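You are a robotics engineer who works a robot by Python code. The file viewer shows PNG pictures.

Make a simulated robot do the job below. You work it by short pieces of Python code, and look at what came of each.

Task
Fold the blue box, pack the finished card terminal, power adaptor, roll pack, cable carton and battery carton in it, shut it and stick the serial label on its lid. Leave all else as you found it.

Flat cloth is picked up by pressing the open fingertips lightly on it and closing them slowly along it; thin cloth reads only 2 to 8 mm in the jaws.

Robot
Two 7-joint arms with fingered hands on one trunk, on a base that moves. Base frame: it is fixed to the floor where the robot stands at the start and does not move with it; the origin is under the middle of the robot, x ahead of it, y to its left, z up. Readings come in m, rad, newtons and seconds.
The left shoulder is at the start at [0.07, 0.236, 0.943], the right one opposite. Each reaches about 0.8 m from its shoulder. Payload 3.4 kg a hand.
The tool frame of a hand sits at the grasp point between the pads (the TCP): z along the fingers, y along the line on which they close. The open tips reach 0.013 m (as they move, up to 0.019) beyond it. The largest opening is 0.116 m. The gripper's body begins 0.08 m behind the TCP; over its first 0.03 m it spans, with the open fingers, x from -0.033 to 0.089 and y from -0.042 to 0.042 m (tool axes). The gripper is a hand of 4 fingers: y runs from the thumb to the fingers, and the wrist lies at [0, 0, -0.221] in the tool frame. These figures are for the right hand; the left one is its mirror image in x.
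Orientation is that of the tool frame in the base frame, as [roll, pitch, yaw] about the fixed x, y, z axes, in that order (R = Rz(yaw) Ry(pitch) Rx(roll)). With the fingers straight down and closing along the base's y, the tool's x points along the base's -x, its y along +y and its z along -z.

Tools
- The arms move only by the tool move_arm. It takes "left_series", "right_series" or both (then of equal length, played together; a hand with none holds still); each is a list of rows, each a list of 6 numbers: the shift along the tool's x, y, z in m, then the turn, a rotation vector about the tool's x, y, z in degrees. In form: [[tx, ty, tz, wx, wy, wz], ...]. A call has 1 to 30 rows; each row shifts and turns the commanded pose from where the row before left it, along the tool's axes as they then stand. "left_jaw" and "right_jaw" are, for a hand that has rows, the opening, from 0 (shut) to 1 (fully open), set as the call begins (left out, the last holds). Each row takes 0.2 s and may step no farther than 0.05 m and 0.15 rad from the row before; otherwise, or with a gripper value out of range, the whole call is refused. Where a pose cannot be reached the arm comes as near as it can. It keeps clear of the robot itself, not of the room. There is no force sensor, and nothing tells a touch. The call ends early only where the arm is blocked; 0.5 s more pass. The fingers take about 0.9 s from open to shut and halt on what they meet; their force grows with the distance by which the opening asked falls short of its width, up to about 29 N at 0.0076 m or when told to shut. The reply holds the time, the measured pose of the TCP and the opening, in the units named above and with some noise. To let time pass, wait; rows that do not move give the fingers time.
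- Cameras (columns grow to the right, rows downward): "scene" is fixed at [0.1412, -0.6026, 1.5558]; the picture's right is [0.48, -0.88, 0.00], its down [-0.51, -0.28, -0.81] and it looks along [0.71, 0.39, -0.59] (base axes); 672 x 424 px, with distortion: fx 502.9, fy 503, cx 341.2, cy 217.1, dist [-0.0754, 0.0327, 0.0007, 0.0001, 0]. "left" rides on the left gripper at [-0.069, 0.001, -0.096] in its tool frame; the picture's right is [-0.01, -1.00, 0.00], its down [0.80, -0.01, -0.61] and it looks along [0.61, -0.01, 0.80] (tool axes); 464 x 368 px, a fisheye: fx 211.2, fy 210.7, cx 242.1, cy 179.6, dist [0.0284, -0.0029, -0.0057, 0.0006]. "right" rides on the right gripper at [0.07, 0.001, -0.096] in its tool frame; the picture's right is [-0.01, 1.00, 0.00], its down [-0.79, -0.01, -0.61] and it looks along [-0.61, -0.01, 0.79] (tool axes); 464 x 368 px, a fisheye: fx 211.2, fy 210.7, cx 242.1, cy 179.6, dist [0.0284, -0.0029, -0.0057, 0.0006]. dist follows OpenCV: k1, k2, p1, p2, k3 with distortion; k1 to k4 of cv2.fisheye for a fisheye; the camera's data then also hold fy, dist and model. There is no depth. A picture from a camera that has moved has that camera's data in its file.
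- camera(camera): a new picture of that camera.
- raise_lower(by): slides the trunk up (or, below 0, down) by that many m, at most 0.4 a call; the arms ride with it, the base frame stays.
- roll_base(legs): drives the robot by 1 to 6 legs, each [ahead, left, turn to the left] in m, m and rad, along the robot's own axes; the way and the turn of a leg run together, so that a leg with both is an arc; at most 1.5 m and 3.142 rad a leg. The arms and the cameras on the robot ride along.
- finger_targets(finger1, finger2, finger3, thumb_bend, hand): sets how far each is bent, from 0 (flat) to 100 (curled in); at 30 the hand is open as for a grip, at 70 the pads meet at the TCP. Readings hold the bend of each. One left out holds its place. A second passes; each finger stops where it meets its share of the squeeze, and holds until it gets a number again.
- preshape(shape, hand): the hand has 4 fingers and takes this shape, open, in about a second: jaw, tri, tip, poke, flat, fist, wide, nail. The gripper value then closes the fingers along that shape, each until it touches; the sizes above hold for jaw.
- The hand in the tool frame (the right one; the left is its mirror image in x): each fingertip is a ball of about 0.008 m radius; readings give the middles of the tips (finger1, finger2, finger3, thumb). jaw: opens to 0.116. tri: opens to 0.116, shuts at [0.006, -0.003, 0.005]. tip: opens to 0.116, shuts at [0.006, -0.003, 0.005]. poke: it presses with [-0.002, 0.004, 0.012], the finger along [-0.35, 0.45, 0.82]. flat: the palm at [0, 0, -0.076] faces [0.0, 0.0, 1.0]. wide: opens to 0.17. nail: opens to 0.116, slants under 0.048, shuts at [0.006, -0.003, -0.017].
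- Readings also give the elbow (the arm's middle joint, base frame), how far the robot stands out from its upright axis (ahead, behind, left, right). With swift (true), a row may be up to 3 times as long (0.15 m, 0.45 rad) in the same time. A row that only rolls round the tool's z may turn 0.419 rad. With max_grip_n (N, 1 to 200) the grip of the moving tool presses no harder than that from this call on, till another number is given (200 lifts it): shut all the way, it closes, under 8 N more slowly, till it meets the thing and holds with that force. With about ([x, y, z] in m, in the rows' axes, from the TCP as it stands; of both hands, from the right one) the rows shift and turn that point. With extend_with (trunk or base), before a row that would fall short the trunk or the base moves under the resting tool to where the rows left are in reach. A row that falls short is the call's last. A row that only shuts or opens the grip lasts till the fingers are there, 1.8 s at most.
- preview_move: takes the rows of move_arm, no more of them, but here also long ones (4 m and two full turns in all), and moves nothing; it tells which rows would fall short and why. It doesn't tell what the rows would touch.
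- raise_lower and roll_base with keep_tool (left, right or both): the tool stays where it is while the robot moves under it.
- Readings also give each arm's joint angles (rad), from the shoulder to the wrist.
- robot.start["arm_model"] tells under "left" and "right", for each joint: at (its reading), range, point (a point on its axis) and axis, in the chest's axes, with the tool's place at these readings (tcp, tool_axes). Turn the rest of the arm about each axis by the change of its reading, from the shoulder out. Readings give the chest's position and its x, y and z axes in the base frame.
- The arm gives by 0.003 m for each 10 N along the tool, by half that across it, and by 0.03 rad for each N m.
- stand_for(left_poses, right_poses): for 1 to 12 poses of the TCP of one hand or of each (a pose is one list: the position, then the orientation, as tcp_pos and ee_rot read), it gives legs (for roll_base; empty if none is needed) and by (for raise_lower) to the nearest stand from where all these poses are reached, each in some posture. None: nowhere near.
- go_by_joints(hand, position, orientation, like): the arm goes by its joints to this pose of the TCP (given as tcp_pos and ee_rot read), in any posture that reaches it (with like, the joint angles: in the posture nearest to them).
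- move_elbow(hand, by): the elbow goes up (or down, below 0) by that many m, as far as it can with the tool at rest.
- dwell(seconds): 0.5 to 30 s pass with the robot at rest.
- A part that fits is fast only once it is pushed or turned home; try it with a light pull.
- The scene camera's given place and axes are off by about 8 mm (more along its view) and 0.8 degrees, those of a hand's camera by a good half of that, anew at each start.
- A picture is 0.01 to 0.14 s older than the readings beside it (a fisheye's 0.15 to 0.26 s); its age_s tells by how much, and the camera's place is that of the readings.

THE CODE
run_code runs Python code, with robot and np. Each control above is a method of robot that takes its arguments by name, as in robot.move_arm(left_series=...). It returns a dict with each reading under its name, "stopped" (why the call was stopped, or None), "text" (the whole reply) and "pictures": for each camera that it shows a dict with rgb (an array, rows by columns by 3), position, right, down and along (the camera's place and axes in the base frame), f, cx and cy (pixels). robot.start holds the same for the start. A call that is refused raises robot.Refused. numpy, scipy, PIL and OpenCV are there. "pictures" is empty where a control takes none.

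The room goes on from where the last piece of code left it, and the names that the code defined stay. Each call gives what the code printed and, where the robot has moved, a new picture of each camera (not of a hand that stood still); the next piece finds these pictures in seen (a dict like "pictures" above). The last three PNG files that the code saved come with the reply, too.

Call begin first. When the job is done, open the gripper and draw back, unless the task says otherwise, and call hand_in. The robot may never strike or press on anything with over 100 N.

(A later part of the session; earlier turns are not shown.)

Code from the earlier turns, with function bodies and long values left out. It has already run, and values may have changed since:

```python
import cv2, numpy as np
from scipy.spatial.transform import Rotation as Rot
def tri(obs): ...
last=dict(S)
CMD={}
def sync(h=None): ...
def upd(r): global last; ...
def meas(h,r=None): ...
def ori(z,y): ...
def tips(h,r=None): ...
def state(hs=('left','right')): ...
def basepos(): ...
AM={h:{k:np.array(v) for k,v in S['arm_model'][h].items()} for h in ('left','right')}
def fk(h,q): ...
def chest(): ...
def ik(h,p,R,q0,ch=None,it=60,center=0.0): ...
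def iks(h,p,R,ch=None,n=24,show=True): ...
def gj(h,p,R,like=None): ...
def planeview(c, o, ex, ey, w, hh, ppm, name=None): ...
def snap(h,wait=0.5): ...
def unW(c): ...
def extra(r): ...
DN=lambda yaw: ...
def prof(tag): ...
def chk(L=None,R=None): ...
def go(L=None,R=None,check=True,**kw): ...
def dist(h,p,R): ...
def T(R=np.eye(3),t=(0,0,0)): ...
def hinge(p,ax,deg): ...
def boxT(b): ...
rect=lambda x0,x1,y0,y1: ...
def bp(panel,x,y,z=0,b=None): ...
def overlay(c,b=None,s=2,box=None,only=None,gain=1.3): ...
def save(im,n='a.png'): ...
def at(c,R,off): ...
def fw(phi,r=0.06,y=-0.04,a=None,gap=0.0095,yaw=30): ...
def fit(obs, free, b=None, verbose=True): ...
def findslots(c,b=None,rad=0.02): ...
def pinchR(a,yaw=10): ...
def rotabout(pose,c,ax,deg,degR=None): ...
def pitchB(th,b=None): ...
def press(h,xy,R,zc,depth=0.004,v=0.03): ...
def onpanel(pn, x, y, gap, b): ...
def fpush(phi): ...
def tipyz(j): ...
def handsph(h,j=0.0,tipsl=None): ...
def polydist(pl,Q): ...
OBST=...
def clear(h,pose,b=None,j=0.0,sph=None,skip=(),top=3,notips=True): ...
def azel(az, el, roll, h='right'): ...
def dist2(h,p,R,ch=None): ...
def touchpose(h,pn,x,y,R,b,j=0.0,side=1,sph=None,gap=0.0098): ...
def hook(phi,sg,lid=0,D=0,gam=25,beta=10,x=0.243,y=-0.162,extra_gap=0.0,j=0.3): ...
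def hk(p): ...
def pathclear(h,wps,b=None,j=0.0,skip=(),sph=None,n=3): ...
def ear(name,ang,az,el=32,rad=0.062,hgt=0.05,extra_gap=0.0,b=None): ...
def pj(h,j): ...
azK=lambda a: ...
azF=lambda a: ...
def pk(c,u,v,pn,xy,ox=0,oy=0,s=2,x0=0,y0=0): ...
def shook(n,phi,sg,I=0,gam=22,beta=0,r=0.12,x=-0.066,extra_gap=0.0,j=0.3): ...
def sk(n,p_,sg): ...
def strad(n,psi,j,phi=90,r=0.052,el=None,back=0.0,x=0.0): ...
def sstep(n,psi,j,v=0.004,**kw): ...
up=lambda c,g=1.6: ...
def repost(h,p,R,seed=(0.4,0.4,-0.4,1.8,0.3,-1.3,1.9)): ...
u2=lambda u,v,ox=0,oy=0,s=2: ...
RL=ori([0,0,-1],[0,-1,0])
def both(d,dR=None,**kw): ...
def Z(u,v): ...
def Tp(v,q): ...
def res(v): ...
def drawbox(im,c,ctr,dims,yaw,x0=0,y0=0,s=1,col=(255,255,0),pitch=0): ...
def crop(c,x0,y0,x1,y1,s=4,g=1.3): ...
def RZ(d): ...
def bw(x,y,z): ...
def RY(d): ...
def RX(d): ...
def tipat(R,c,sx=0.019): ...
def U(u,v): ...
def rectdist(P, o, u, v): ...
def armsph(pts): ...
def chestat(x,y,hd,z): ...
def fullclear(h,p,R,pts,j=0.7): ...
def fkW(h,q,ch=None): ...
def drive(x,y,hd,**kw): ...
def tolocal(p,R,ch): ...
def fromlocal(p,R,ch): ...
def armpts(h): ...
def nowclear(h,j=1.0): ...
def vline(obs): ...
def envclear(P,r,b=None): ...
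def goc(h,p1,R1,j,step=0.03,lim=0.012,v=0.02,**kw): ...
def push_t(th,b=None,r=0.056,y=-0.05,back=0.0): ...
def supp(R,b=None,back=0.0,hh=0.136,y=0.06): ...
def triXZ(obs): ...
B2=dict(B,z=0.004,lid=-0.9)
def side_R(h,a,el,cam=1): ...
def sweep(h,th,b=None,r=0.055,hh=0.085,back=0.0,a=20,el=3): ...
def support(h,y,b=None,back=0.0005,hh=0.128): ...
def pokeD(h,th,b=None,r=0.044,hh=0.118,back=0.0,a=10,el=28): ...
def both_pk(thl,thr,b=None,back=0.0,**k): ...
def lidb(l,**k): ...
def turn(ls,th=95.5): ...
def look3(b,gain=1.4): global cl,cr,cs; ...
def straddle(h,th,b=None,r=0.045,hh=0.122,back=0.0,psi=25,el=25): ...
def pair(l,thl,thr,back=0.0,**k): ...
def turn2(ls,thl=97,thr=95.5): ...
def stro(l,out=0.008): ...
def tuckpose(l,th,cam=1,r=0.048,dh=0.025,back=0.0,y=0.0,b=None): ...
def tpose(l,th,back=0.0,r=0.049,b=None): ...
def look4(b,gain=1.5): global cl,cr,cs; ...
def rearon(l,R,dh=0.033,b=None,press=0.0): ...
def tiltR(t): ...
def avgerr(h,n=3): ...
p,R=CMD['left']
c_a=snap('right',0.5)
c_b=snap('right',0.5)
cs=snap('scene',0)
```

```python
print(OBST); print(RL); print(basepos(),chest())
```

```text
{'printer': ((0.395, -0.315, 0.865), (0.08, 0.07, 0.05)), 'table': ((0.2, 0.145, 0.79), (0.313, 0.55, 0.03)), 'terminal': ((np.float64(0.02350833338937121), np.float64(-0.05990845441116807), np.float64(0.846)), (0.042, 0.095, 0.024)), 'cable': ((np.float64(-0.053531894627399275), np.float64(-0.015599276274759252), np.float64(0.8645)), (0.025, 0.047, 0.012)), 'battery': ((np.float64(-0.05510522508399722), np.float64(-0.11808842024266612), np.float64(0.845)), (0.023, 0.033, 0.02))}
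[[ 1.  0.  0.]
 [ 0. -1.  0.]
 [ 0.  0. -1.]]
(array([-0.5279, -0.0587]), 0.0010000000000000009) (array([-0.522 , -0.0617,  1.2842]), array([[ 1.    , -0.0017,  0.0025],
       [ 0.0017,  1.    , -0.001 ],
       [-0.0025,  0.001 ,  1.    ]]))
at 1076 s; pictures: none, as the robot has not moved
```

```python
for k in ('terminal','cable','battery'): OBST.pop(k,None)
B3=dict(B2,lid=91,tuck=90,z=0.002)
def RP(pitch,s=1,yaw=0): # fingers ahead, pitched down; tool y up (s=1) or down
    c,sn=np.cos(np.radians(pitch)),np.sin(np.radians(pitch))
    return RZ(yaw)@ori([c,0,-sn],[s*sn,0,s*c])
print(RP(0))
for s in (1,-1):
    for bx,cz in ((-0.40,1.2),(-0.40,1.1),(-0.35,1.28)):
        ch=chestat(bx,-0.06,0,cz); p=np.array([0.305,-0.315,0.912])
        print('pick s',s,bx,cz,round(dist2('right',p,RP(0,s),ch),3)); iks('right',p,RP(0,s),ch,n=14)
    for bx,cz in ((-0.56,1.28),(-0.62,1.2)):
        ch=chestat(bx,-0.06,0,cz); p=np.array([-0.06,-0.08,0.945])
        print('place s',s,bx,cz,round(dist2('right',p,RP(25,s),ch),3)); iks('right',p,RP(25,s),ch,n=14)
print(AM['right']['range'].T)
```

```text
[[0. 0. 1.]
 [1. 0. 0.]
 [0. 1. 0.]]
pick s 1 -0.4 1.2 0.506
   right [ 0.67  0.62 -1.06  1.22 -1.14 -0.6   2.16] margin 0.84 elbow [-0.17 -0.43  1.02]
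   right [ 0.35  0.27 -0.31  1.22  1.56  0.2  -1.2 ] margin 0.67 elbow [-0.21 -0.36  0.96]
   right [ 0.32  0.08 -0.04  1.22  0.41  0.04 -0.33] margin 0.48 elbow [-0.22 -0.32  0.95]
   right [ 0.32  0.05  0.    1.22 -0.49  0.04  0.53] margin 0.45 elbow [-0.22 -0.31  0.95]
   right [ 0.32  0.01  0.05  1.22 -1.05  0.06  1.04] margin 0.41 elbow [-0.22 -0.3   0.95]
pick s 1 -0.4 1.1 0.457
   right [ 0.8   0.79 -1.09  1.53 -0.68 -0.65  1.78] margin 0.98 elbow [-0.17 -0.47  0.96]
   right [ 0.46  0.54 -0.52  1.53 -0.62 -0.44  1.26] margin 0.94 elbow [-0.2  -0.42  0.9 ]
   right [ 0.87  0.82 -1.19  1.53  2.47  0.68 -1.3 ] margin 0.39 elbow [-0.17 -0.48  0.98]
   right [ 0.34 -0.02  0.08  1.53  0.23 -0.3  -0.27] margin 0.38 elbow [-0.21 -0.29  0.85]
pick s 1 -0.35 1.28 0.519
   right [ 0.27  0.36 -0.5   1.12  1.17  0.43 -0.66] margin 0.76 elbow [-0.19 -0.38  1.04]
   right [ 0.45  0.54 -0.95  1.12 -1.52 -0.65  2.4 ] margin 0.60 elbow [-0.16 -0.42  1.07]
   right [ 0.8   0.63 -1.61  1.12 -1.11 -0.92  2.5 ] margin 0.50 elbow [-0.11 -0.43  1.11]
   right [ 0.19  0.05 -0.    1.12 -0.02  0.26  0.06] margin 0.45 elbow [-0.2  -0.31  1.02]
   right [ 0.27 -0.27  0.5   1.12  1.94 -0.44 -2.36] margin 0.13 elbow [-0.19 -0.24  1.03]
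place s 1 -0.56 1.28 0.398
   right [ 0.18  0.23 -0.98  1.83 -0.72 -1.16  1.16] margin 0.63 elbow [-0.43 -0.33  1.02]
   right [ 0.08  0.16 -0.88  1.83  2.37  1.08 -2.07] margin 0.50 elbow [-0.45 -0.32  1.01]
place s 1 -0.62 1.2 0.397
   right [ 0.5   0.24 -1.    1.83 -0.42 -1.31  1.08] margin 0.64 elbow [-0.41 -0.34  0.97]
   right [ 1.76  0.14 -2.28  1.83 -2.75  1.32 -0.9 ] margin 0.12 elbow [-0.28 -0.31  1.23]
pick s -1 -0.4 1.2 0.506
   right [ 0.7   0.63 -1.12  1.22 -1.12 -0.62 -0.97] margin 1.03 elbow [-0.17 -0.44  1.03]
   right [ 0.41  0.4  -0.52  1.22 -1.42 -0.33 -1.17] margin 0.80 elbow [-0.21 -0.39  0.97]
   right [ 0.4   0.38 -0.48  1.22  1.7   0.31  1.97] margin 0.78 elbow [-0.21 -0.38  0.97]
   right [ 0.32 -0.03  0.1   1.22 -1.27  0.09 -1.93] margin 0.38 elbow [-0.22 -0.29  0.95]
   right [ 0.33 -0.05  0.13  1.22  1.77 -0.11  1.27] margin 0.35 elbow [-0.22 -0.29  0.95]
pick s -1 -0.4 1.1 0.457
   right [ 0.57  0.66 -0.73  1.53 -0.67 -0.52 -1.64] margin 0.98 elbow [-0.19 -0.45  0.92]
   right [ 0.92  0.83 -1.27  1.53 -0.66 -0.7  -1.26] margin 0.98 elbow [-0.16 -0.48  0.98]
   right [ 0.58  0.67 -0.75  1.53  2.47  0.53  1.52] margin 0.39 elbow [-0.19 -0.45  0.92]
   right [ 0.38 -0.25  0.31  1.53 -2.61  0.39 -0.85] margin 0.15 elbow [-0.21 -0.24  0.86]
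pick s -1 -0.35 1.28 0.519
   right [ 0.63  0.61 -1.3   1.12 -1.29 -0.8  -0.7 ] margin 1.01 elbow [-0.13 -0.43  1.09]
   right [ 0.36  0.47 -0.74  1.12  1.45  0.55  2.41] margin 0.59 elbow [-0.17 -0.4   1.05]
   right [ 0.23 -0.2   0.37  1.12 -1.01  0.38 -2.44] margin 0.20 elbow [-0.19 -0.25  1.02]
place s -1 -0.56 1.28 0.398
   right [ 0.47  0.36 -1.27  1.83 -0.55 -1.32 -1.75] margin 0.68 elbow [-0.36 -0.37  1.05]
   right [-0.05  0.03 -0.75  1.83  2.29  0.97  0.94] margin 0.43 elbow [-0.48 -0.29  1.01]
place s -1 -0.62 1.2 0.397
   right [ 0.72  0.34 -1.22  1.83 -0.28 -1.38 -1.86] margin 0.63 elbow [-0.37 -0.36  1.01]
   right [ 0.16 -0.08 -0.65  1.83  2.49  1.09  0.69] margin 0.33 elbow [-0.49 -0.26  0.94]
   right [ 1.67  0.21 -2.19  1.83 -2.81  1.36  2.14] margin 0.05 elbow [-0.28 -0.33  1.21]
[[-1.1519 -0.4014 -2.5656  0.0349 -2.8623 -2.0071 -3.002 ]
 [ 2.9671  2.5656  2.5656  2.5133  2.8623  2.0071  3.002 ]]
at 1076 s; pictures: none, as the robot has not moved
```

```python
tgt=np.array([0.24,0.40,0.95]); cand=[]
for k,v in list(globals().items()):
    vs=[(k,v)] if isinstance(v,dict) and 'rgb' in v else ([(f'{k}[{i}]',x) for i,x in enumerate(v) if isinstance(x,dict) and 'rgb' in x] if isinstance(v,(list,tuple)) else [])
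    for n,c in vs:
        try:
            d=tgt-c['position']; cosv=d@c['along']/np.linalg.norm(d)
            if cosv>0.7: cand.append((round(float(np.linalg.norm(d)),3),n,round(float(cosv),2),c))
        except Exception as e: pass
cand.sort(key=lambda t:t[0]); print([t[:3] for t in cand[:10]])
import glob,os; print(sorted(glob.glob('*.png')))
c=cand[0][3]
o=np.array([0.318,0.67,1.088]); ey=np.array([0.163-0.318,0,0.82-1.088]); Ls=np.linalg.norm(ey); ey/=Ls
save(planeview(c,o-ey*0.01,[0,-1,0],ey,0.44,Ls+0.02,3000),'a.png')
```

```text
[(0.184, 'c3', 0.87), (0.192, 's2', 0.97), (0.212, 's1', 0.95), (0.291, 'r1', 0.74), (0.456, 'rb', 0.89), (0.467, 'ra', 0.87), (0.489, 'rc', 0.83), (1.354, 'cs', 0.98), (1.354, 'SC0', 0.98), (1.354, 'cs2', 0.98)]
['a.png', 'b.png', 'c.png']
at 1076 s; pictures: a.png
```

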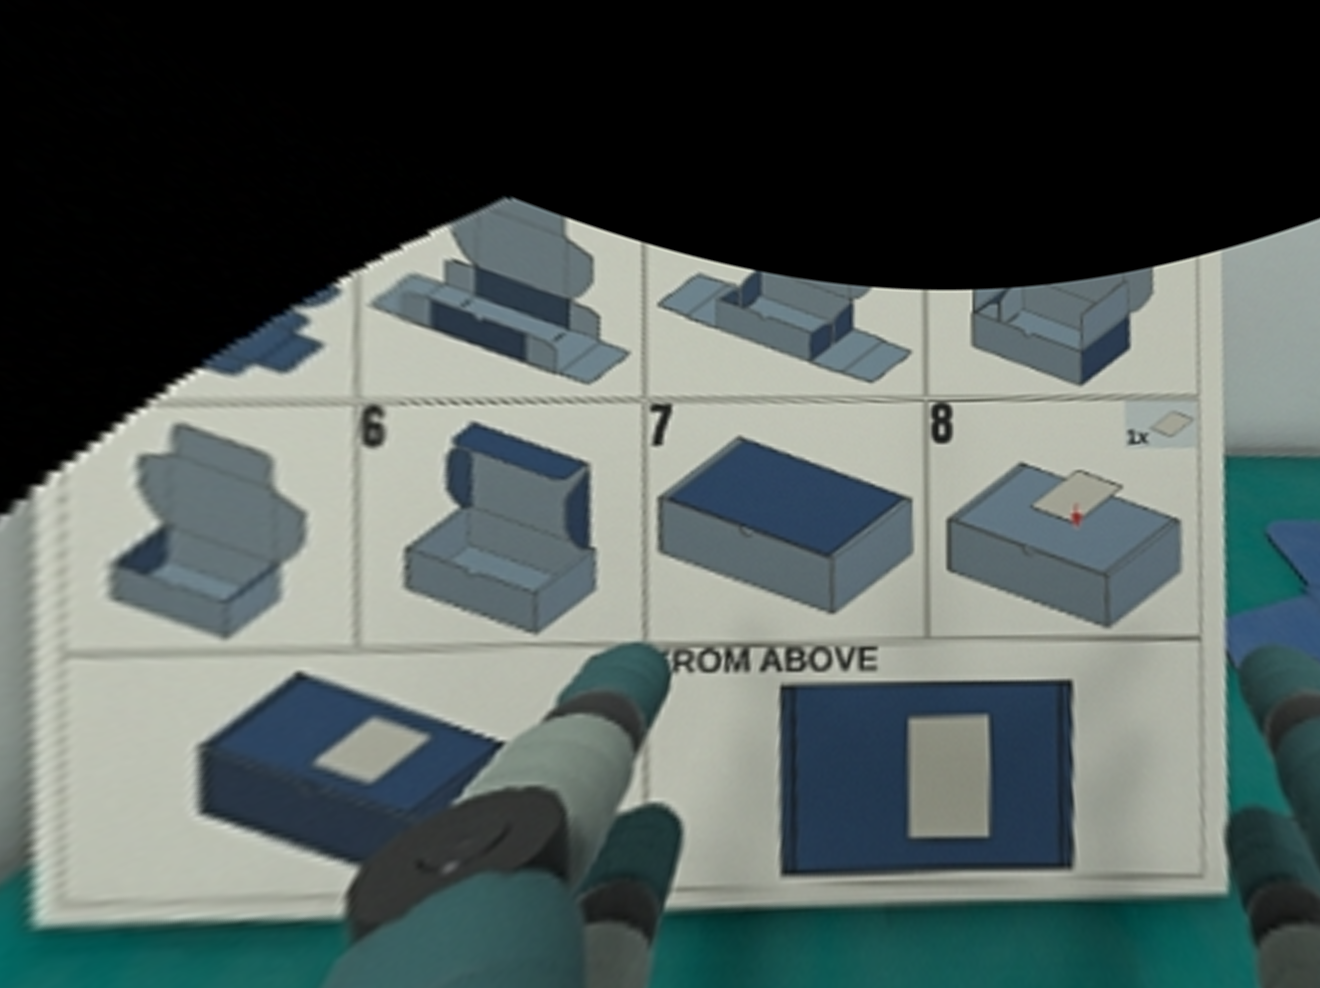

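```python
pl,Rl=CMD['left']; pr,Rr_=CMD['right']
go(L=[(pl+[0,0.03,0.04],Rl)],R=[(pr+[0,-0.04,0.03],Rr_)],v=0.02)
go(L=[((-0.12,0.12,1.02),Rl)],R=[((-0.11,-0.30,1.06),Rr_)],v=0.03)
Rv=azel(0,15,0,'right'); print(Rv)
iks('right',(-0.02,-0.33,1.06),Rv)
```

```text
left p [-0.0991 -0.0319  1.006 ] err mm [ 0.4 -2.3 -0.7] deg [-0.2  0.1 -0.1] gap 0.0535 q [ 1.26  0.46 -1.47  1.98 -2.11  1.61  1.47] elb [-0.21  0.27  1.21]
right p [-0.108  -0.2756  0.9241] err mm [ 0.  -0.6 -0.9] deg [-0.3 -0.1  0. ] gap 0.1142 q [ 0.32  0.83 -0.69  1.1   2.52 -1.47 -0.49] elb [-0.37 -0.49  1.1 ]
left p [-0.1186  0.1186  1.0213] err mm [ 1.4 -1.4  1.3] deg [-0.2  0.1 -0.1] gap 0.0535 q [ 1.23  1.05 -1.39  2.31 -2.02  1.5   1.24] elb [-0.3   0.4   1.23]
right p [-0.1098 -0.2996  1.0606] err mm [0.2 0.4 0.6] deg [-0.1 -0.1  0.1] gap 0.1142 q [ 0.11  1.06 -0.3   1.53  2.56 -1.43 -0.16] elb [-0.41 -0.53  1.15]
[[ 0.2588  0.      0.9659]
 [ 0.     -1.      0.    ]
 [ 0.9659  0.     -0.2588]]
   right [-0.36  0.17  0.08  2.34  0.1  -0.68  1.67] margin 0.17 elbow [-0.52 -0.34  1.02]
   right [-0.96  2.28  0.16  2.34 -0.38 -1.26 -2.26] margin 0.17 elbow [-0.29 -0.5   1.36]
   right [-0.33  0.82 -0.14  2.34 -0.29 -0.74  2.6 ] margin 0.17 elbow [-0.49 -0.49  1.09]
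   right [ 0.09  1.3  -0.69  2.34  2.7   0.92  0.06] margin 0.16 elbow [-0.42 -0.55  1.19]
   right [ 1.07  1.39 -1.72  2.34 -0.46 -1.01 -2.86] margin 0.14 elbow [-0.39 -0.56  1.24]
at 1078 s; pictures: scene, right, left
```

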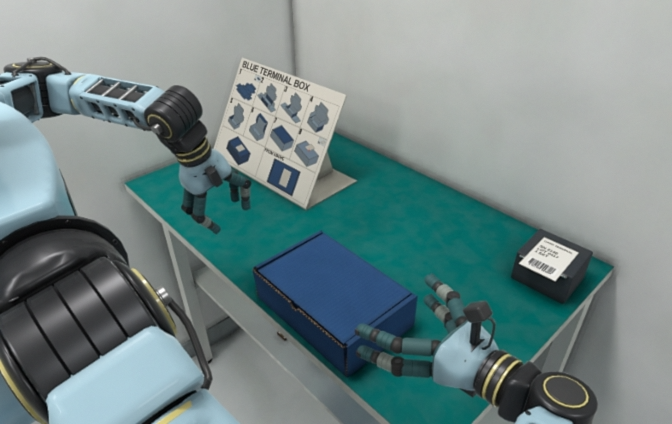

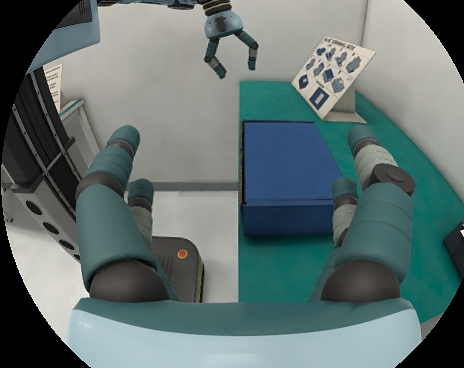

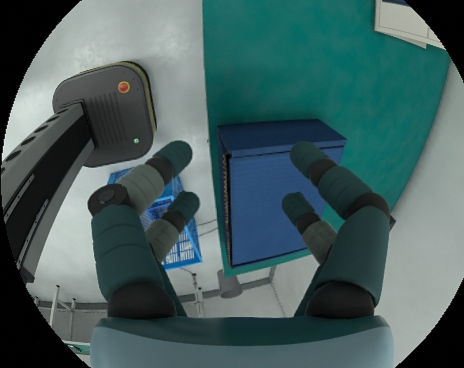

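```python
B=dict(B3)
p=np.array([0.08,-0.33,1.05]); R=RP(40,-1)
q,e,m,pts=ik('right',p,R,[0.7,0.8,-1.2,1.6,-1.0,-0.9,-1.0],center=0.3); print(q.round(2),e,m,pts[3].round(2))
# joint-space path check
q0=np.array(last['right_joint angles']); c,Cc=chest()
for f in np.linspace(0,1,9):
    pp,RR,pts_,_=fk('right',q0+(q-q0)*f); P=c+Cc@pp; print(round(f,2),P.round(2),(Cc@RR)[:,2].round(2),(c+Cc@pts_[5]).round(2))
```

```text
[ 1.19  1.11 -1.41  1.92  0.59 -0.93 -2.03] 2.4595003564674473e-05 0.5912266040771621 [-0.32 -0.53  1.23]
0.0 [-0.11 -0.3   1.06] [ 0.01  1.   -0.09] [-0.11 -0.52  1.08]
0.12 [-0.11 -0.28  1.02] [-0.05  0.94 -0.34] [-0.1  -0.49  1.1 ]
0.25 [-0.1  -0.28  0.99] [-0.06  0.82 -0.57] [-0.09 -0.46  1.11]
0.38 [-0.08 -0.28  0.96] [-0.01  0.66 -0.76] [-0.08 -0.43  1.13]
0.5 [-0.05 -0.3   0.95] [ 0.1   0.47 -0.88] [-0.07 -0.4   1.14]
0.62 [-0.02 -0.31  0.95] [ 0.25  0.29 -0.92] [-0.07 -0.38  1.16]
0.75 [ 0.02 -0.33  0.97] [ 0.43  0.15 -0.89] [-0.08 -0.36  1.17]
0.88 [ 0.05 -0.33  1.01] [ 0.61  0.04 -0.79] [-0.08 -0.34  1.18]
1.0 [ 0.08 -0.33  1.05] [ 0.77  0.   -0.64] [-0.09 -0.33  1.19]
at 1078 s; pictures: none, as the robot has not moved
```

```python
print(chk(None,[((-0.02,-0.33,1.04),RP(60,-1,30)),(p,R)]))
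goc('right',(-0.02,-0.33,1.04),RP(60,-1,30),1.0,step=0.05,v=0.03)
goc('right',p,R,1.0,step=0.05,v=0.03)
```

```text
[]
STOP predicted {'sign': np.float64(0.5756990292661807), 'wall': np.float64(0.5052481601424273), 'lwall': np.float64(0.9458829701389617), 'lid': np.float64(0.1837060224458442)} 0.04913281448378039
STOP predicted {'sign': np.float64(0.5709208723372806), 'wall': np.float64(0.4812638937986762), 'lwall': np.float64(0.9458829701389617), 'lid': np.float64(0.17326636501346296)} 0.21666528858105305
at 1086 s; pictures: scene, right
```

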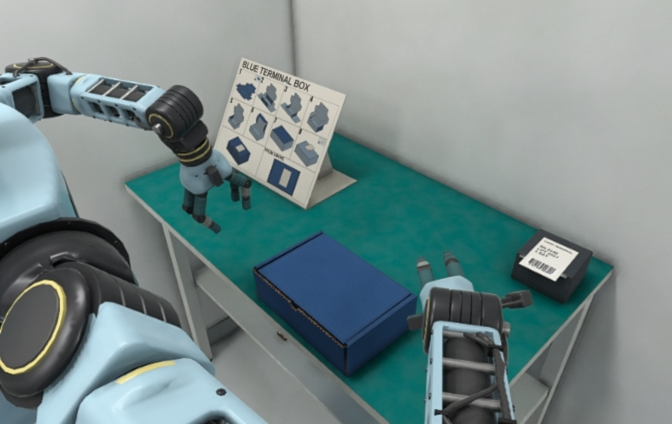

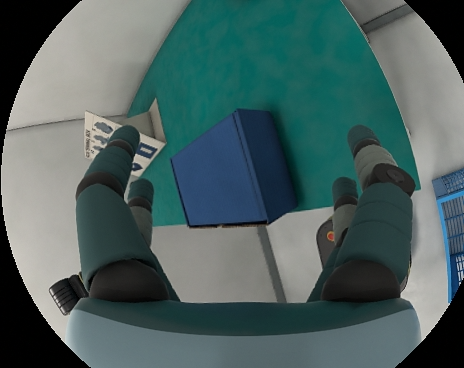

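```python
state(['right']); print(CMD['right'])
print(chk(None,[(p,R)]))
iks('right',*CMD['right']); print(); iks('right',p,R)
```

```text
right p [-0.0397 -0.323   1.0441] err mm [ 0.3  0.3 -0.3] deg [ 0.3 -0.1  0.1] gap 0.1142 q [-0.96  1.56  0.64  2.18  1.39 -0.47  2.8 ] elb [-0.43 -0.57  1.27]
(array([-0.04  , -0.3233,  1.0444]), array([[ 0.7315, -0.3073,  0.6087],
       [-0.6326, -0.6389,  0.4377],
       [ 0.2544, -0.7053, -0.6617]]))
[]
   right [-0.05  0.46  0.27  2.18  0.97 -1.42  2.34] margin 0.34 elbow [-0.44 -0.42  1.04]
   right [-0.42  2.08 -0.12  2.18  0.05 -0.02 -1.84] margin 0.34 elbow [-0.37 -0.54  1.39]
   right [-0.43  2.11 -0.12  2.18  2.22  0.03  2.29] margin 0.34 elbow [-0.37 -0.53  1.4 ]
   right [ 0.29  1.58 -0.6   2.18 -1.76  0.46 -0.33] margin 0.33 elbow [-0.43 -0.57  1.27]
   right [-0.32  1.46  0.05  2.18 -1.79  0.56 -0.37] margin 0.33 elbow [-0.44 -0.57  1.25]

   right [ 1.35  1.12 -1.59  1.93  0.6  -0.9  -1.96] margin 0.59 elbow [-0.31 -0.53  1.25]
   right [ 0.92  1.07 -1.09  1.93 -2.58  1.    0.99] margin 0.28 elbow [-0.32 -0.52  1.2 ]
   right [-0.94  2.35  0.48  1.93  0.54 -0.6  -1.32] margin 0.21 elbow [-0.28 -0.48  1.38]
   right [ 0.36 -0.28  0.29  1.93 -0.1  -1.36  2.77] margin 0.12 elbow [-0.33 -0.23  1.04]
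at 1086 s; pictures: scene
```

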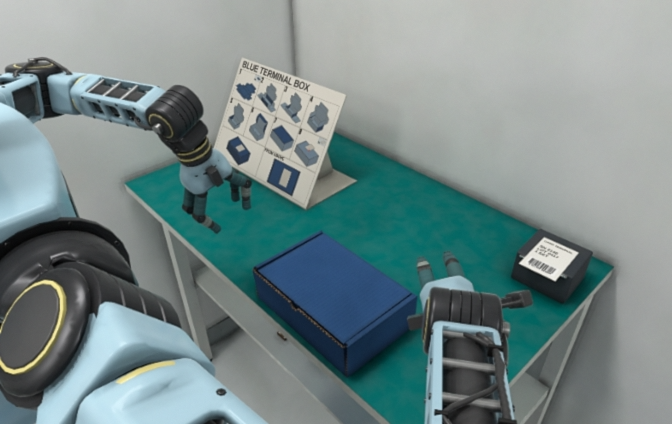

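```python
p=np.array([0.08,-0.33,1.07]); R=RP(40,-1)
q,e,m,pts=ik('right',p,R,[0.9,1.0,-1.2,1.9,0.5,-0.9,-2.0],center=0.3); print(q.round(2),e,m,pts[3].round(2))
q0=np.array(last['right_joint angles']); c,Cc=chest(); zmin=9
for f in np.linspace(0,1,9):
    pp,RR,pts_,_=fk('right',q0+(q-q0)*f); P=c+Cc@pp; zmin=min(zmin,P[2]); print(round(f,2),P.round(2),(Cc@RR)[:,2].round(2),(c+Cc@pts_[5]).round(2))
if zmin>1.0: gj('right',p,R,q)
```

```text
[ 1.22  1.13 -1.38  1.95  0.64 -0.97 -2.06] 2.5938815746797976e-05 0.5672091894220879 [-0.32 -0.53  1.24]
0.0 [-0.04 -0.32  1.05] [ 0.61  0.44 -0.66] [-0.18 -0.42  1.19]
0.12 [-0.03 -0.35  1.04] [ 0.64  0.37 -0.68] [-0.17 -0.43  1.19]
0.25 [-0.03 -0.37  1.03] [ 0.65  0.31 -0.69] [-0.17 -0.44  1.18]
0.38 [-0.01 -0.37  1.03] [ 0.66  0.27 -0.7 ] [-0.16 -0.43  1.18]
0.5 [-0.   -0.37  1.02] [ 0.67  0.24 -0.7 ] [-0.15 -0.42  1.18]
0.62 [ 0.02 -0.36  1.02] [ 0.68  0.2  -0.71] [-0.13 -0.4   1.18]
0.75 [ 0.04 -0.34  1.03] [ 0.69  0.16 -0.7 ] [-0.12 -0.38  1.19]
0.88 [ 0.06 -0.33  1.04] [ 0.72  0.09 -0.69] [-0.1  -0.35  1.2 ]
1.0 [ 0.08 -0.33  1.07] [ 0.77  0.   -0.64] [-0.09 -0.33  1.21]
right p [ 0.0816 -0.3305  1.07  ] err mm [ 1.6 -0.5  0. ] deg [-0.1  0.2  0.3] gap 0.1142 q [ 1.2   1.13 -1.35  1.96  0.65 -0.98 -2.08] elb [-0.32 -0.53  1.24]
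at 1091 s; pictures: scene, right
```

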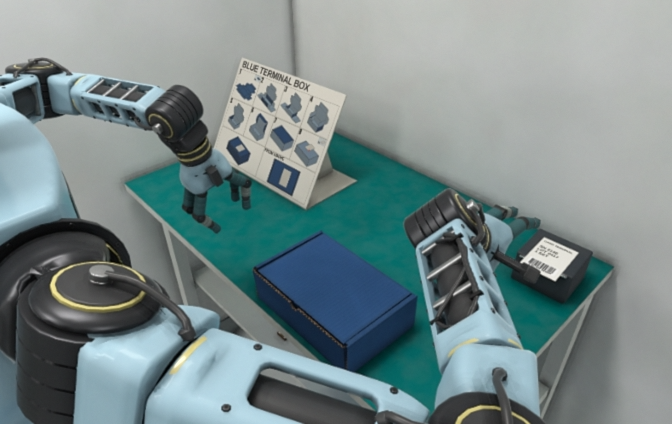

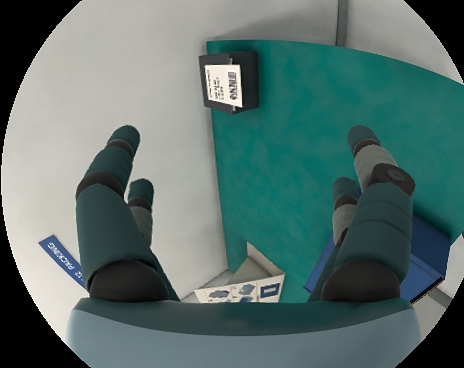

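```python
drive(-0.38,-0.059,0); sync(); state()
print(nowclear('left',0.46),nowclear('right',1.0))
goc('right',(0.30,-0.27,1.01),RP(55,-1),1.0,step=0.05,v=0.03)
la=snap('right',0.5)
goc('right',(0.24,-0.27,0.98),RP(25,-1),1.0,step=0.05,v=0.03)
lb=snap('right',0.5)
save(up(la,1.2),'a.png'); save(up(lb,1.2),'b.png')
```

```text
base (array([-0.3805, -0.0568]), -0.0030000000000000027)
left p [0.0278 0.1195 1.0213] err mm [0. 0. 0.] deg [0. 0. 0.] gap 0.0535 q [ 1.23  1.05 -1.39  2.32 -2.02  1.51  1.24] elb [-0.15  0.4   1.23]
right p [ 0.2273 -0.3318  1.0701] err mm [0. 0. 0.] deg [0. 0. 0.] gap 0.1142 q [ 1.2   1.13 -1.35  1.96  0.65 -0.98 -2.08] elb [-0.17 -0.53  1.23]
{'sign': 0.207, 'wall': 0.455, 'lwall': 0.256, 'lid': 0.106} {'sign': 0.54, 'wall': 0.253, 'lwall': 0.946, 'lid': 0.203}
[ 0.3013 -0.2676  1.0103] {'sign': 0.455, 'wall': 0.168, 'lwall': 0.923, 'lid': 0.197} elbow [-0.08 -0.44  1.22] q [ 1.27  0.65 -1.38  1.34  0.91 -1.06 -2.34]
[ 0.2409 -0.2687  0.9805] {'sign': 0.463, 'wall': 0.253, 'lwall': 0.923, 'lid': 0.12} elbow [-0.15 -0.49  1.16] q [ 0.9   0.88 -1.41  1.8  -0.13 -0.91 -1.59]
at 1100 s; pictures: scene, right, left, a.png, b.png
```

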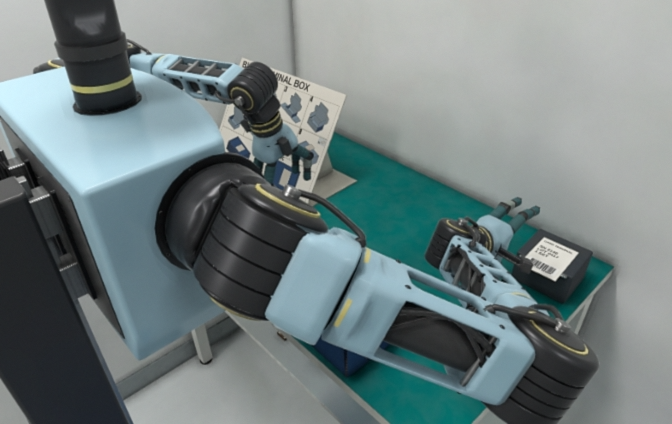

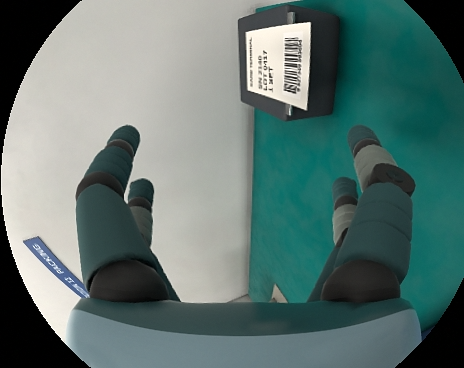

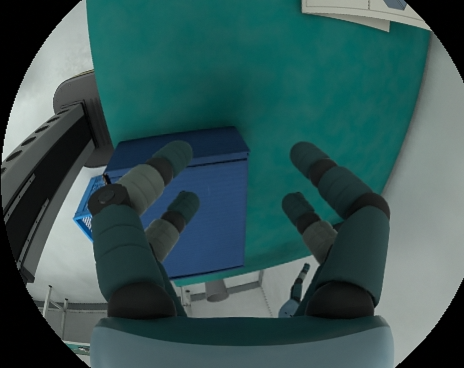

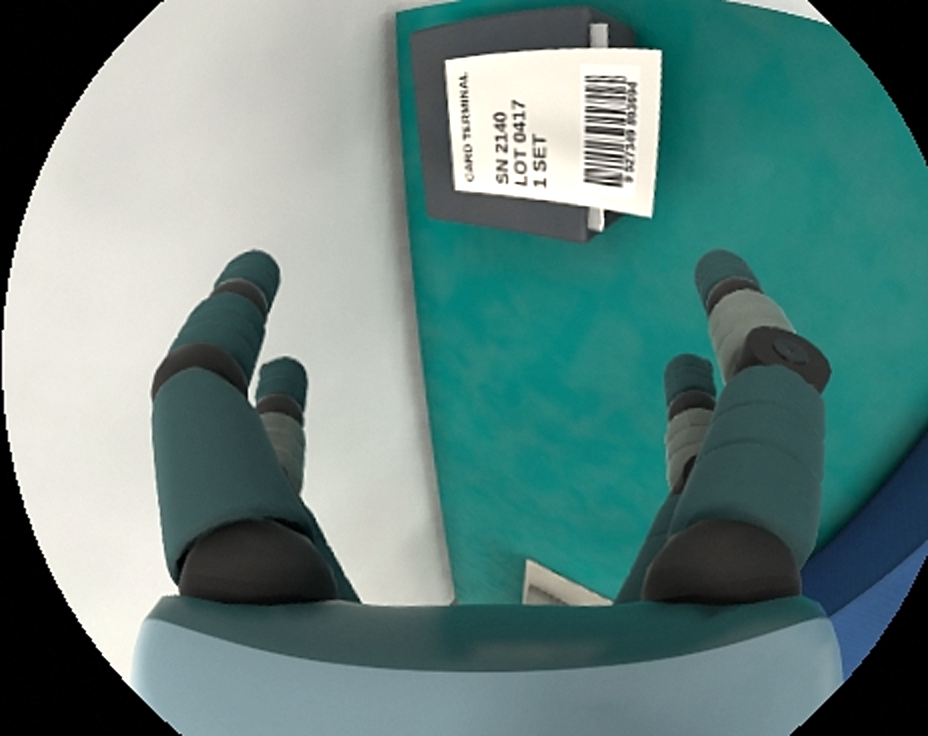

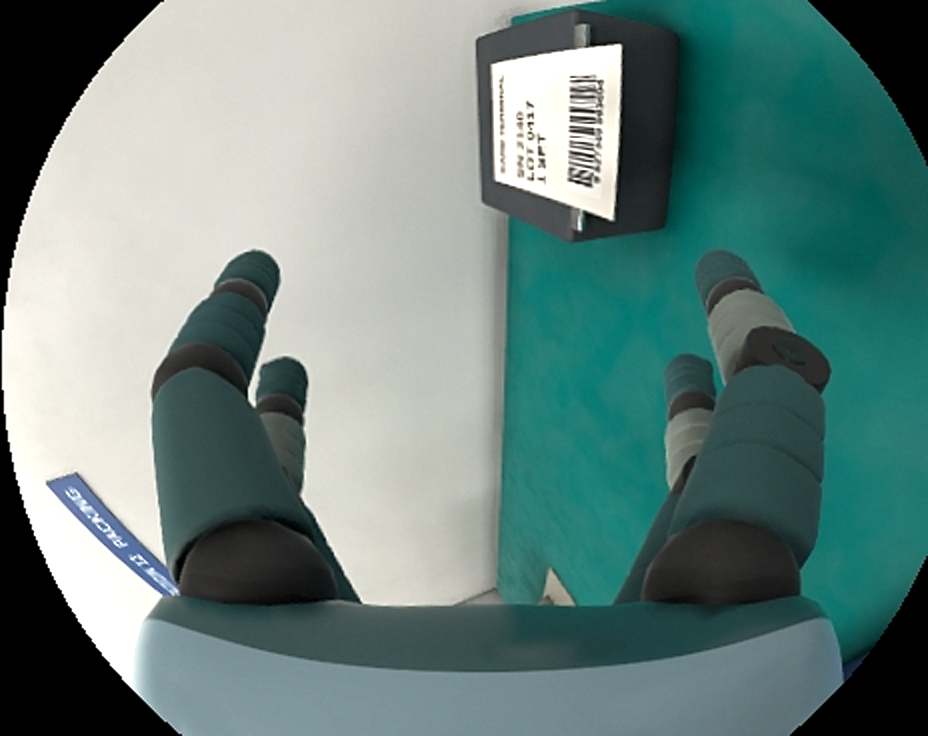

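```python
pts={'farR':((444,59),(491,63)),'farL':((455,191),(494,181)),'nearR':((661,49),(622,44)),'nearL':((652,217),(614,220)),
 'prFarR':((412,32),(476,38)),'prFarL':((428,218),(482,204)),'prNearR':((588,7),(577,11)),'prNearL':((586,241),(573,242)),
 'barR0':((591,24),(575,25)),'barR1':((608,24),(591,24)),'barL0':((588,231),(571,231)),'barL1':((604,230),(585,231))}
LP={}
for k,(a,b) in pts.items():
    P,res=tri([(la,U(*a)),(lb,U(*b))]); LP[k]=P; print(k,P.round(4),(res*1000).round(1))
print(np.linalg.norm(LP['farR']-LP['farL']),np.linalg.norm(LP['nearR']-LP['nearL']),np.linalg.norm(LP['farR']-LP['nearR']),np.linalg.norm(LP['farL']-LP['nearL']))
print(la['position'],lb['position'])
```

```text
farR [ 0.4056 -0.347   0.8975] [0.2 0.2]
farL [ 0.3999 -0.2709  0.8987] [0.2 0.2]
nearR [ 0.2928 -0.3538  0.8952] [0.1 0.1]
nearL [ 0.2879 -0.278   0.8956] [0.2 0.2]
prFarR [ 0.4291 -0.3654  0.8967] [0.3 0.3]
prFarL [ 0.4251 -0.2487  0.8958] [0.6 0.6]
prNearR [ 0.3275 -0.3715  0.8922] [0.1 0.1]
prNearL [ 0.3204 -0.2554  0.8922] [0.4 0.4]
barR0 [ 0.3245 -0.3633  0.8952] [0.5 0.5]
barR1 [ 0.3182 -0.3641  0.8912] [0.3 0.3]
barL0 [ 0.3187 -0.2624  0.8954] [0.3 0.3]
barL1 [ 0.3115 -0.2642  0.8921] [0.1 0.1]
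0.07636878687950412 0.07598724088048478 0.11305641880871575 0.11223261551463733
[ 0.2468 -0.334   1.0867] [ 0.154  -0.3346  1.0203]
at 1100 s; pictures: none, as the robot has not moved
```

```python
nc=(LP['nearR']+LP['nearL'])/2; fc=(LP['farR']+LP['farL'])/2
d=fc-nc; e_=(LP['nearL']-LP['nearR'])+(LP['farL']-LP['farR'])
print(np.degrees(np.arctan2(d[1],d[0])),np.degrees(np.arctan2(-e_[0],e_[1])),nc)
LY=3.8; Rg=RP(0,-1,LY); zdir=Rg[:,2]
pg=nc+zdir*(0.009-0.0045); pg[2]=0.8957
OBST['printer']=((0.372,-0.31,0.858),(0.056,0.063,0.039))
pj('right',0.25)
wp=[(pg-zdir*0.05+[0,0,0.04],RP(8,-1,LY)),(pg-zdir*0.04,Rg)]
print(pathclear('right',wp,B3,j=0.25))
q=last['right_joint angles']
for w_ in wp+[(pg,Rg)]:
    q,e,m,pts=ik('right',*w_,q); print(q.round(2),e,m,pts[3].round(2),round(dist2('right',*w_),3))
for w_ in wp: goc('right',*w_,0.25,step=0.04,v=0.02)
lc=snap('right',0.5); save(up(lc,1.2),'a.png')
```

```text
3.5090902933128425 3.997629125217101 [ 0.2903 -0.3159  0.8954]
[(19.9, 'table', 'prox', 0.92), (47.4, 'printer', 'tip', 0.92), (85.4, 'SR', 'wrist', 0.92)]
[ 0.63  0.87 -1.32  1.52 -0.99 -0.71 -0.96] 3.3893455341034063e-06 0.9945796619422866 [-0.18 -0.49  1.13] 0.459
[ 0.58  0.67 -1.32  1.16 -1.41 -0.8  -0.59] 1.2312635236302238e-05 1.0717456879722005 [-0.17 -0.44  1.09] 0.515
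[ 0.67  0.54 -1.33  0.93 -1.47 -0.74 -0.48] 4.162007287954507e-06 0.8949834909650276 [-0.15 -0.41  1.09] 0.542
[ 0.2454 -0.3188  0.9343] {'sign': 0.513, 'wall': 0.272, 'lwall': 0.945, 'lid': 0.111} elbow [-0.18 -0.49  1.13] q [ 0.65  0.87 -1.34  1.52 -0.99 -0.72 -0.95]
[ 0.256  -0.3179  0.8942] {'sign': 0.508, 'wall': 0.264, 'lwall': 0.945, 'lid': 0.099} elbow [-0.17 -0.44  1.09] q [ 0.62  0.68 -1.38  1.16 -1.37 -0.83 -0.59]
at 1107 s; pictures: scene, right, a.png
```

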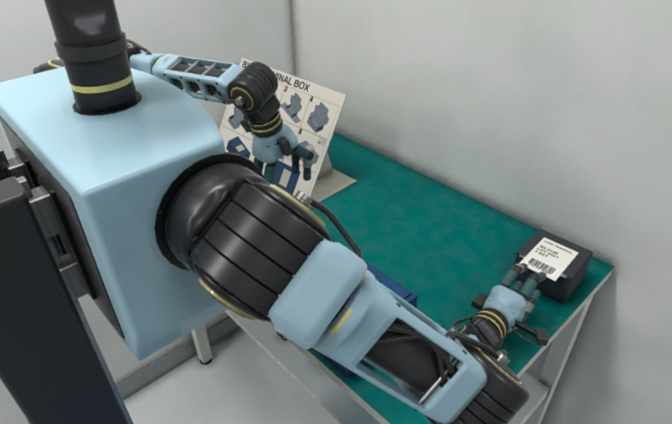

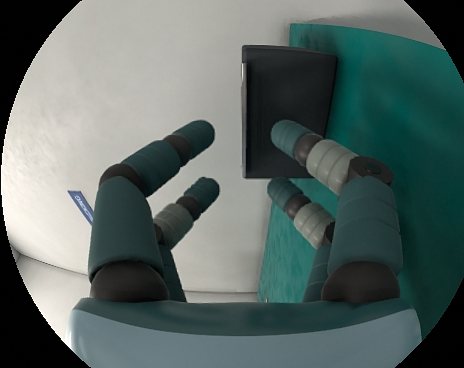

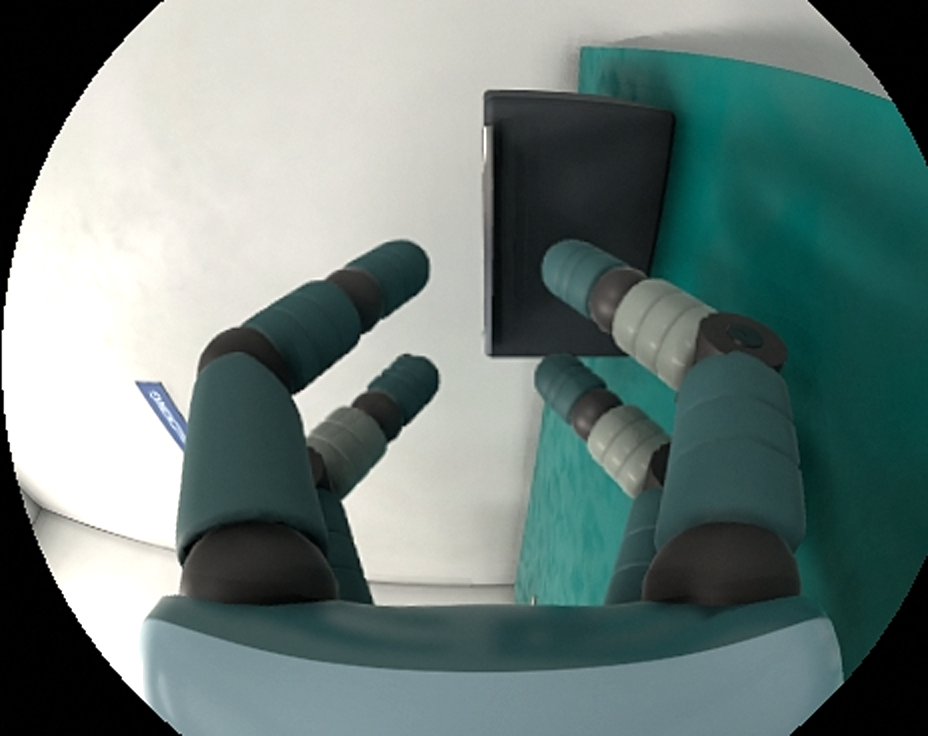

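```python
pg[2]=0.8962
go(R=[(pg,Rg)],v=0.008)
ld=snap('right',0.5); cs=snap('scene',0)
save(crop(ld,170,20,330,230,s=5,g=1.1),'a.png'); save(crop(cs,480,205,620,325,s=7,g=1.0),'b.png'); print(tips('right'))
```

```text
right p [ 0.2957 -0.3157  0.8967] err mm [ 0.9 -0.1  0.5] deg [-0.2  0.1  0. ] gap 0.0286 q [ 0.7   0.55 -1.39  0.94 -1.42 -0.76 -0.48] elb [-0.15 -0.41  1.09]
[[ 0.3015 -0.3343  0.8746]
 [ 0.2992 -0.297   0.8752]
 [ 0.2999 -0.2965  0.9184]
 [ 0.3026 -0.334   0.9187]]
at 1109 s; pictures: scene, right, a.png, b.png
```

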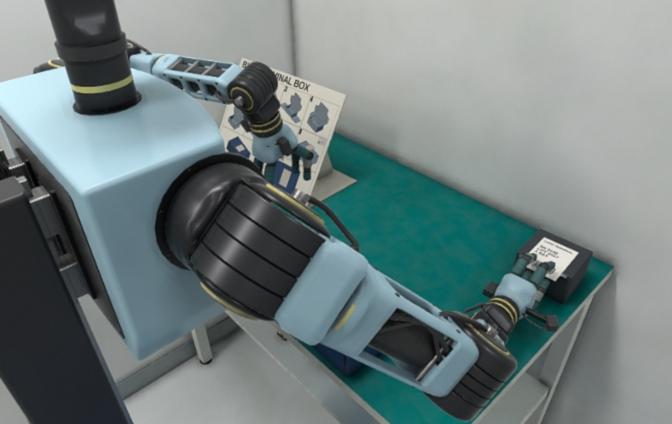

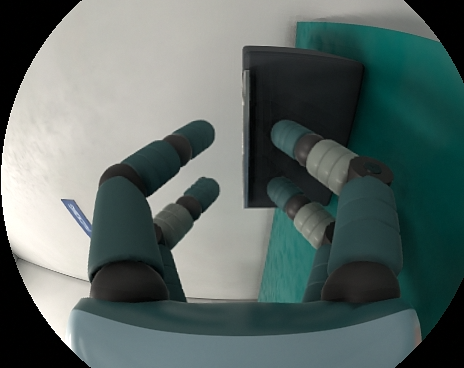

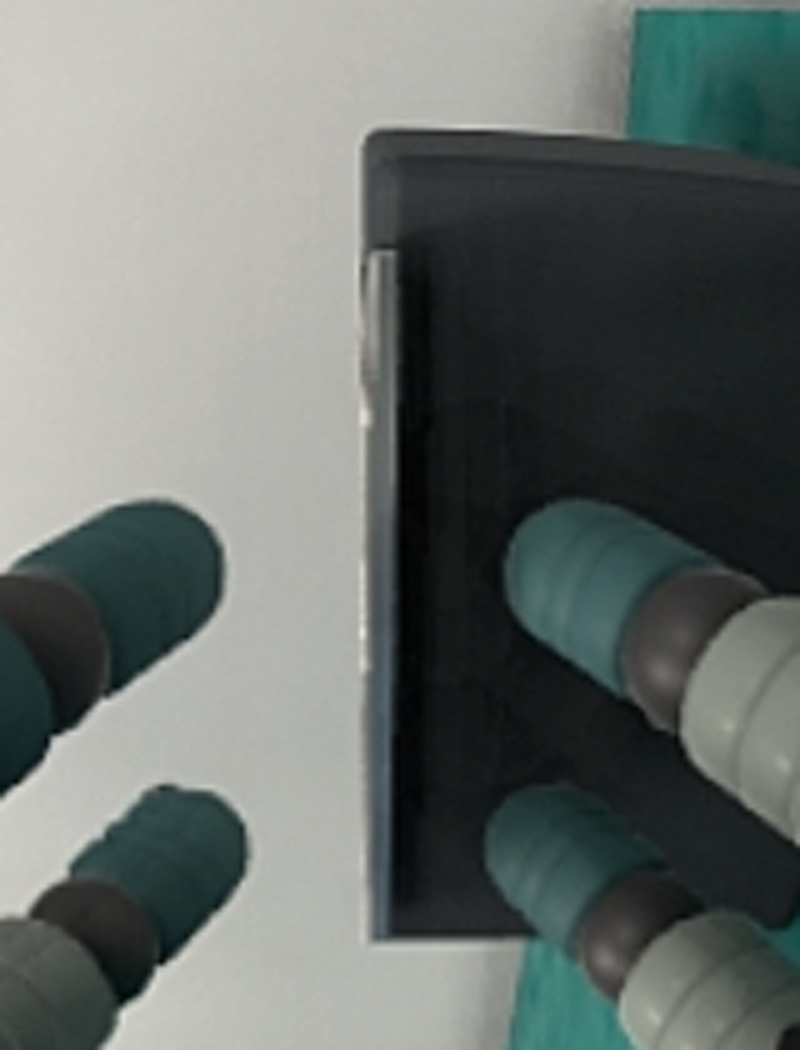

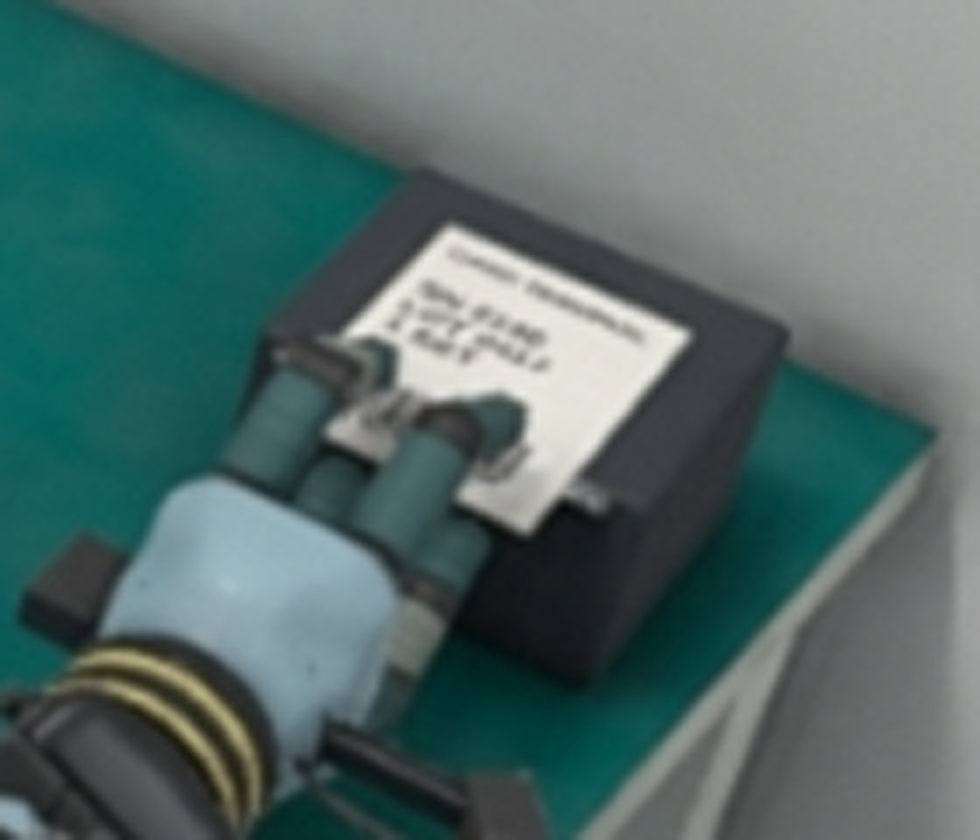

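```python
pj('right',0.08)
go(R=[(None,None)],rj=0.0,check=False,max_grip_n=12)
upd(robot.dwell(seconds=1.0))
le=snap('right',0.5); cs=snap('scene',0)
save(crop(le,170,20,330,230,s=5,g=1.1),'a.png'); save(crop(cs,480,205,620,325,s=7,g=1.0),'b.png'); print(tips('right')); state(['right'])
```

```text
right p [ 0.2956 -0.3157  0.8967] err mm [ 0.8 -0.1  0.5] deg [-0.2  0.1  0.2] gap 0.0002 q [ 0.7   0.55 -1.39  0.94 -1.42 -0.76 -0.48] elb [-0.15 -0.41  1.09]
[[ 0.3008 -0.3344  0.8905]
 [ 0.2985 -0.2963  0.8913]
 [ 0.2988 -0.2965  0.9024]
 [ 0.3012 -0.3337  0.9019]]
right p [ 0.2956 -0.3157  0.8967] err mm [ 0.8 -0.1  0.5] deg [-0.2  0.1  0.2] gap 0.0002 q [ 0.7   0.55 -1.39  0.94 -1.42 -0.76 -0.48] elb [-0.15 -0.41  1.09]
at 1113 s; pictures: scene, right, a.png, b.png
```

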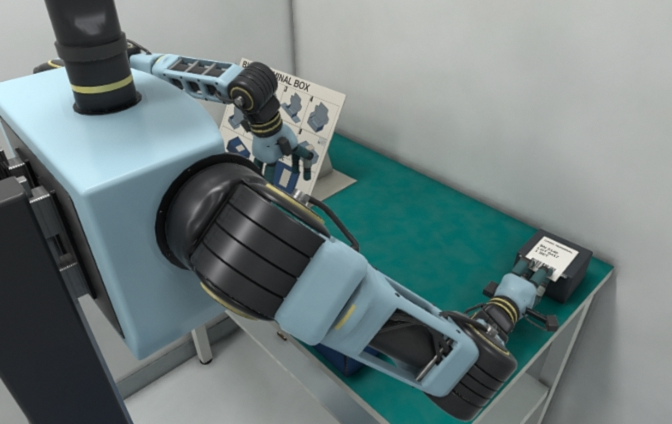

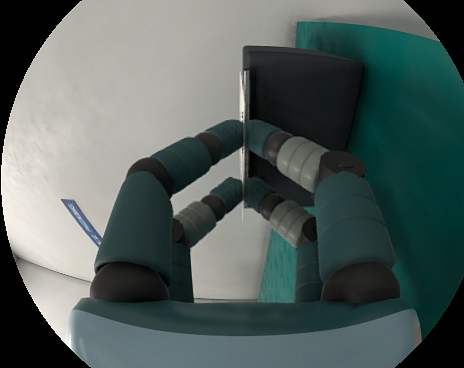

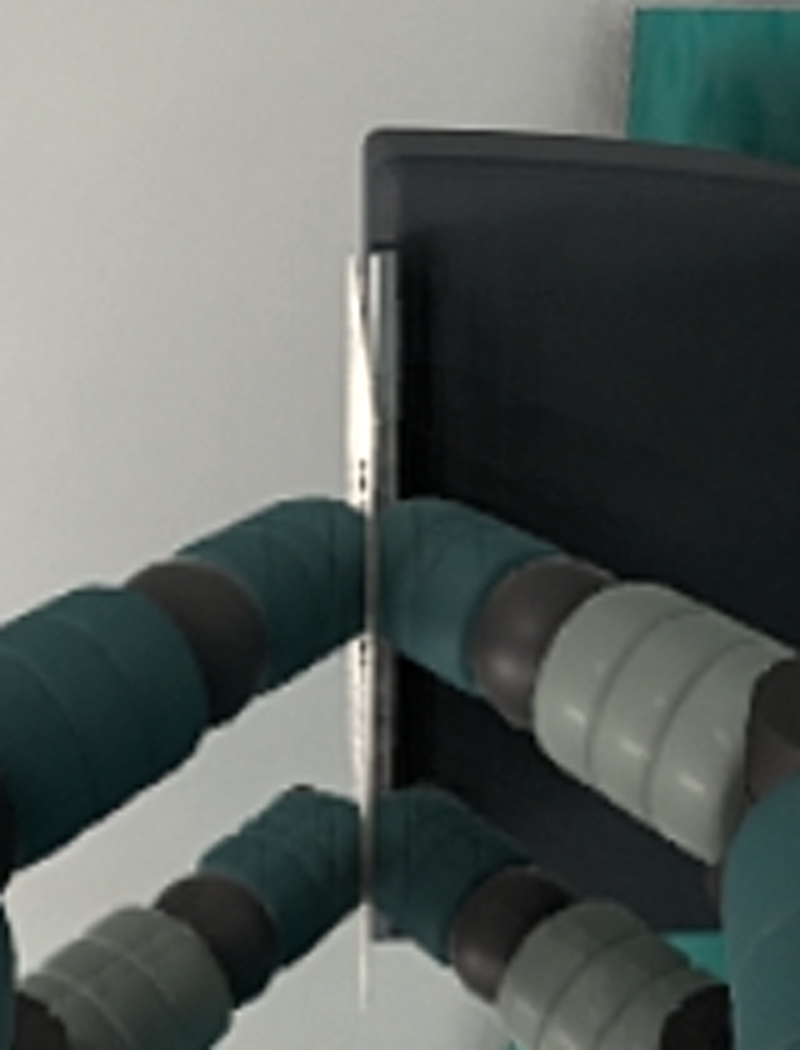

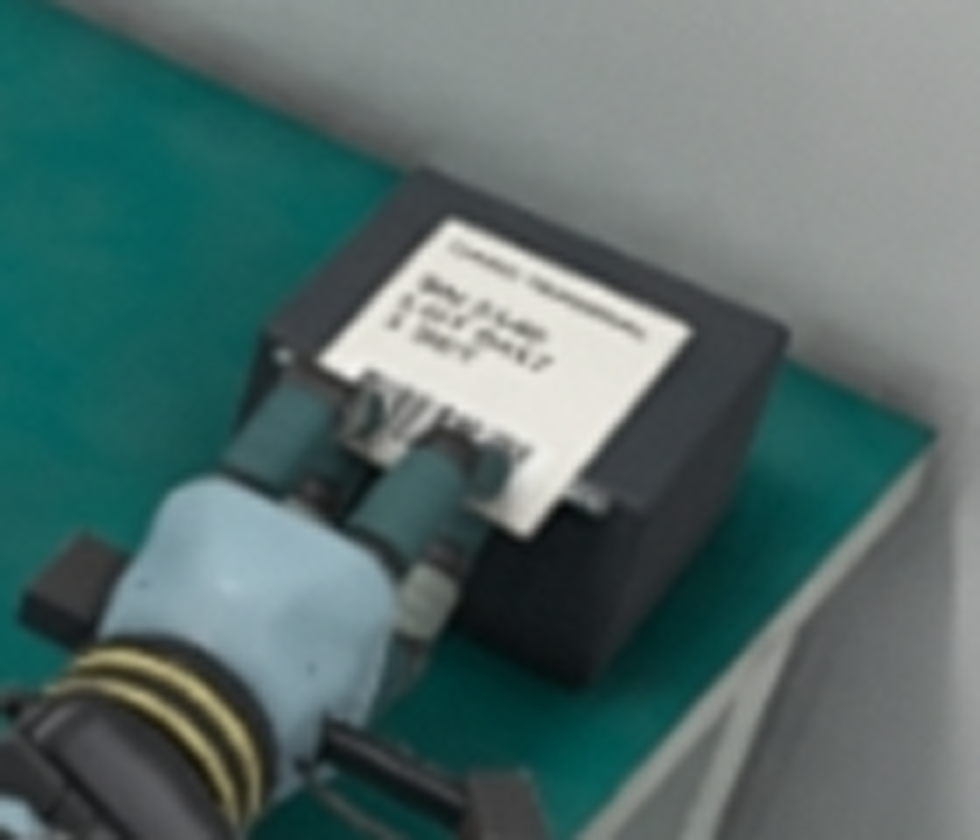

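```python
go(R=[(pg+[0,0,0.02],Rg)],v=0.003)
lf=snap('right',0.5); cs=snap('scene',0)
save(crop(lf,170,20,330,230,s=5,g=1.1),'a.png'); save(crop(cs,480,205,620,325,s=7,g=1.0),'b.png')
```

```text
right p [ 0.2958 -0.3152  0.9158] err mm [ 1.   0.3 -0.4] deg [-0.3  0.3 -0. ] gap 0.0002 q [ 0.69  0.62 -1.35  1.07 -1.36 -0.74 -0.58] elb [-0.15 -0.43  1.1 ]
at 1115 s; pictures: scene, right, a.png, b.png
```

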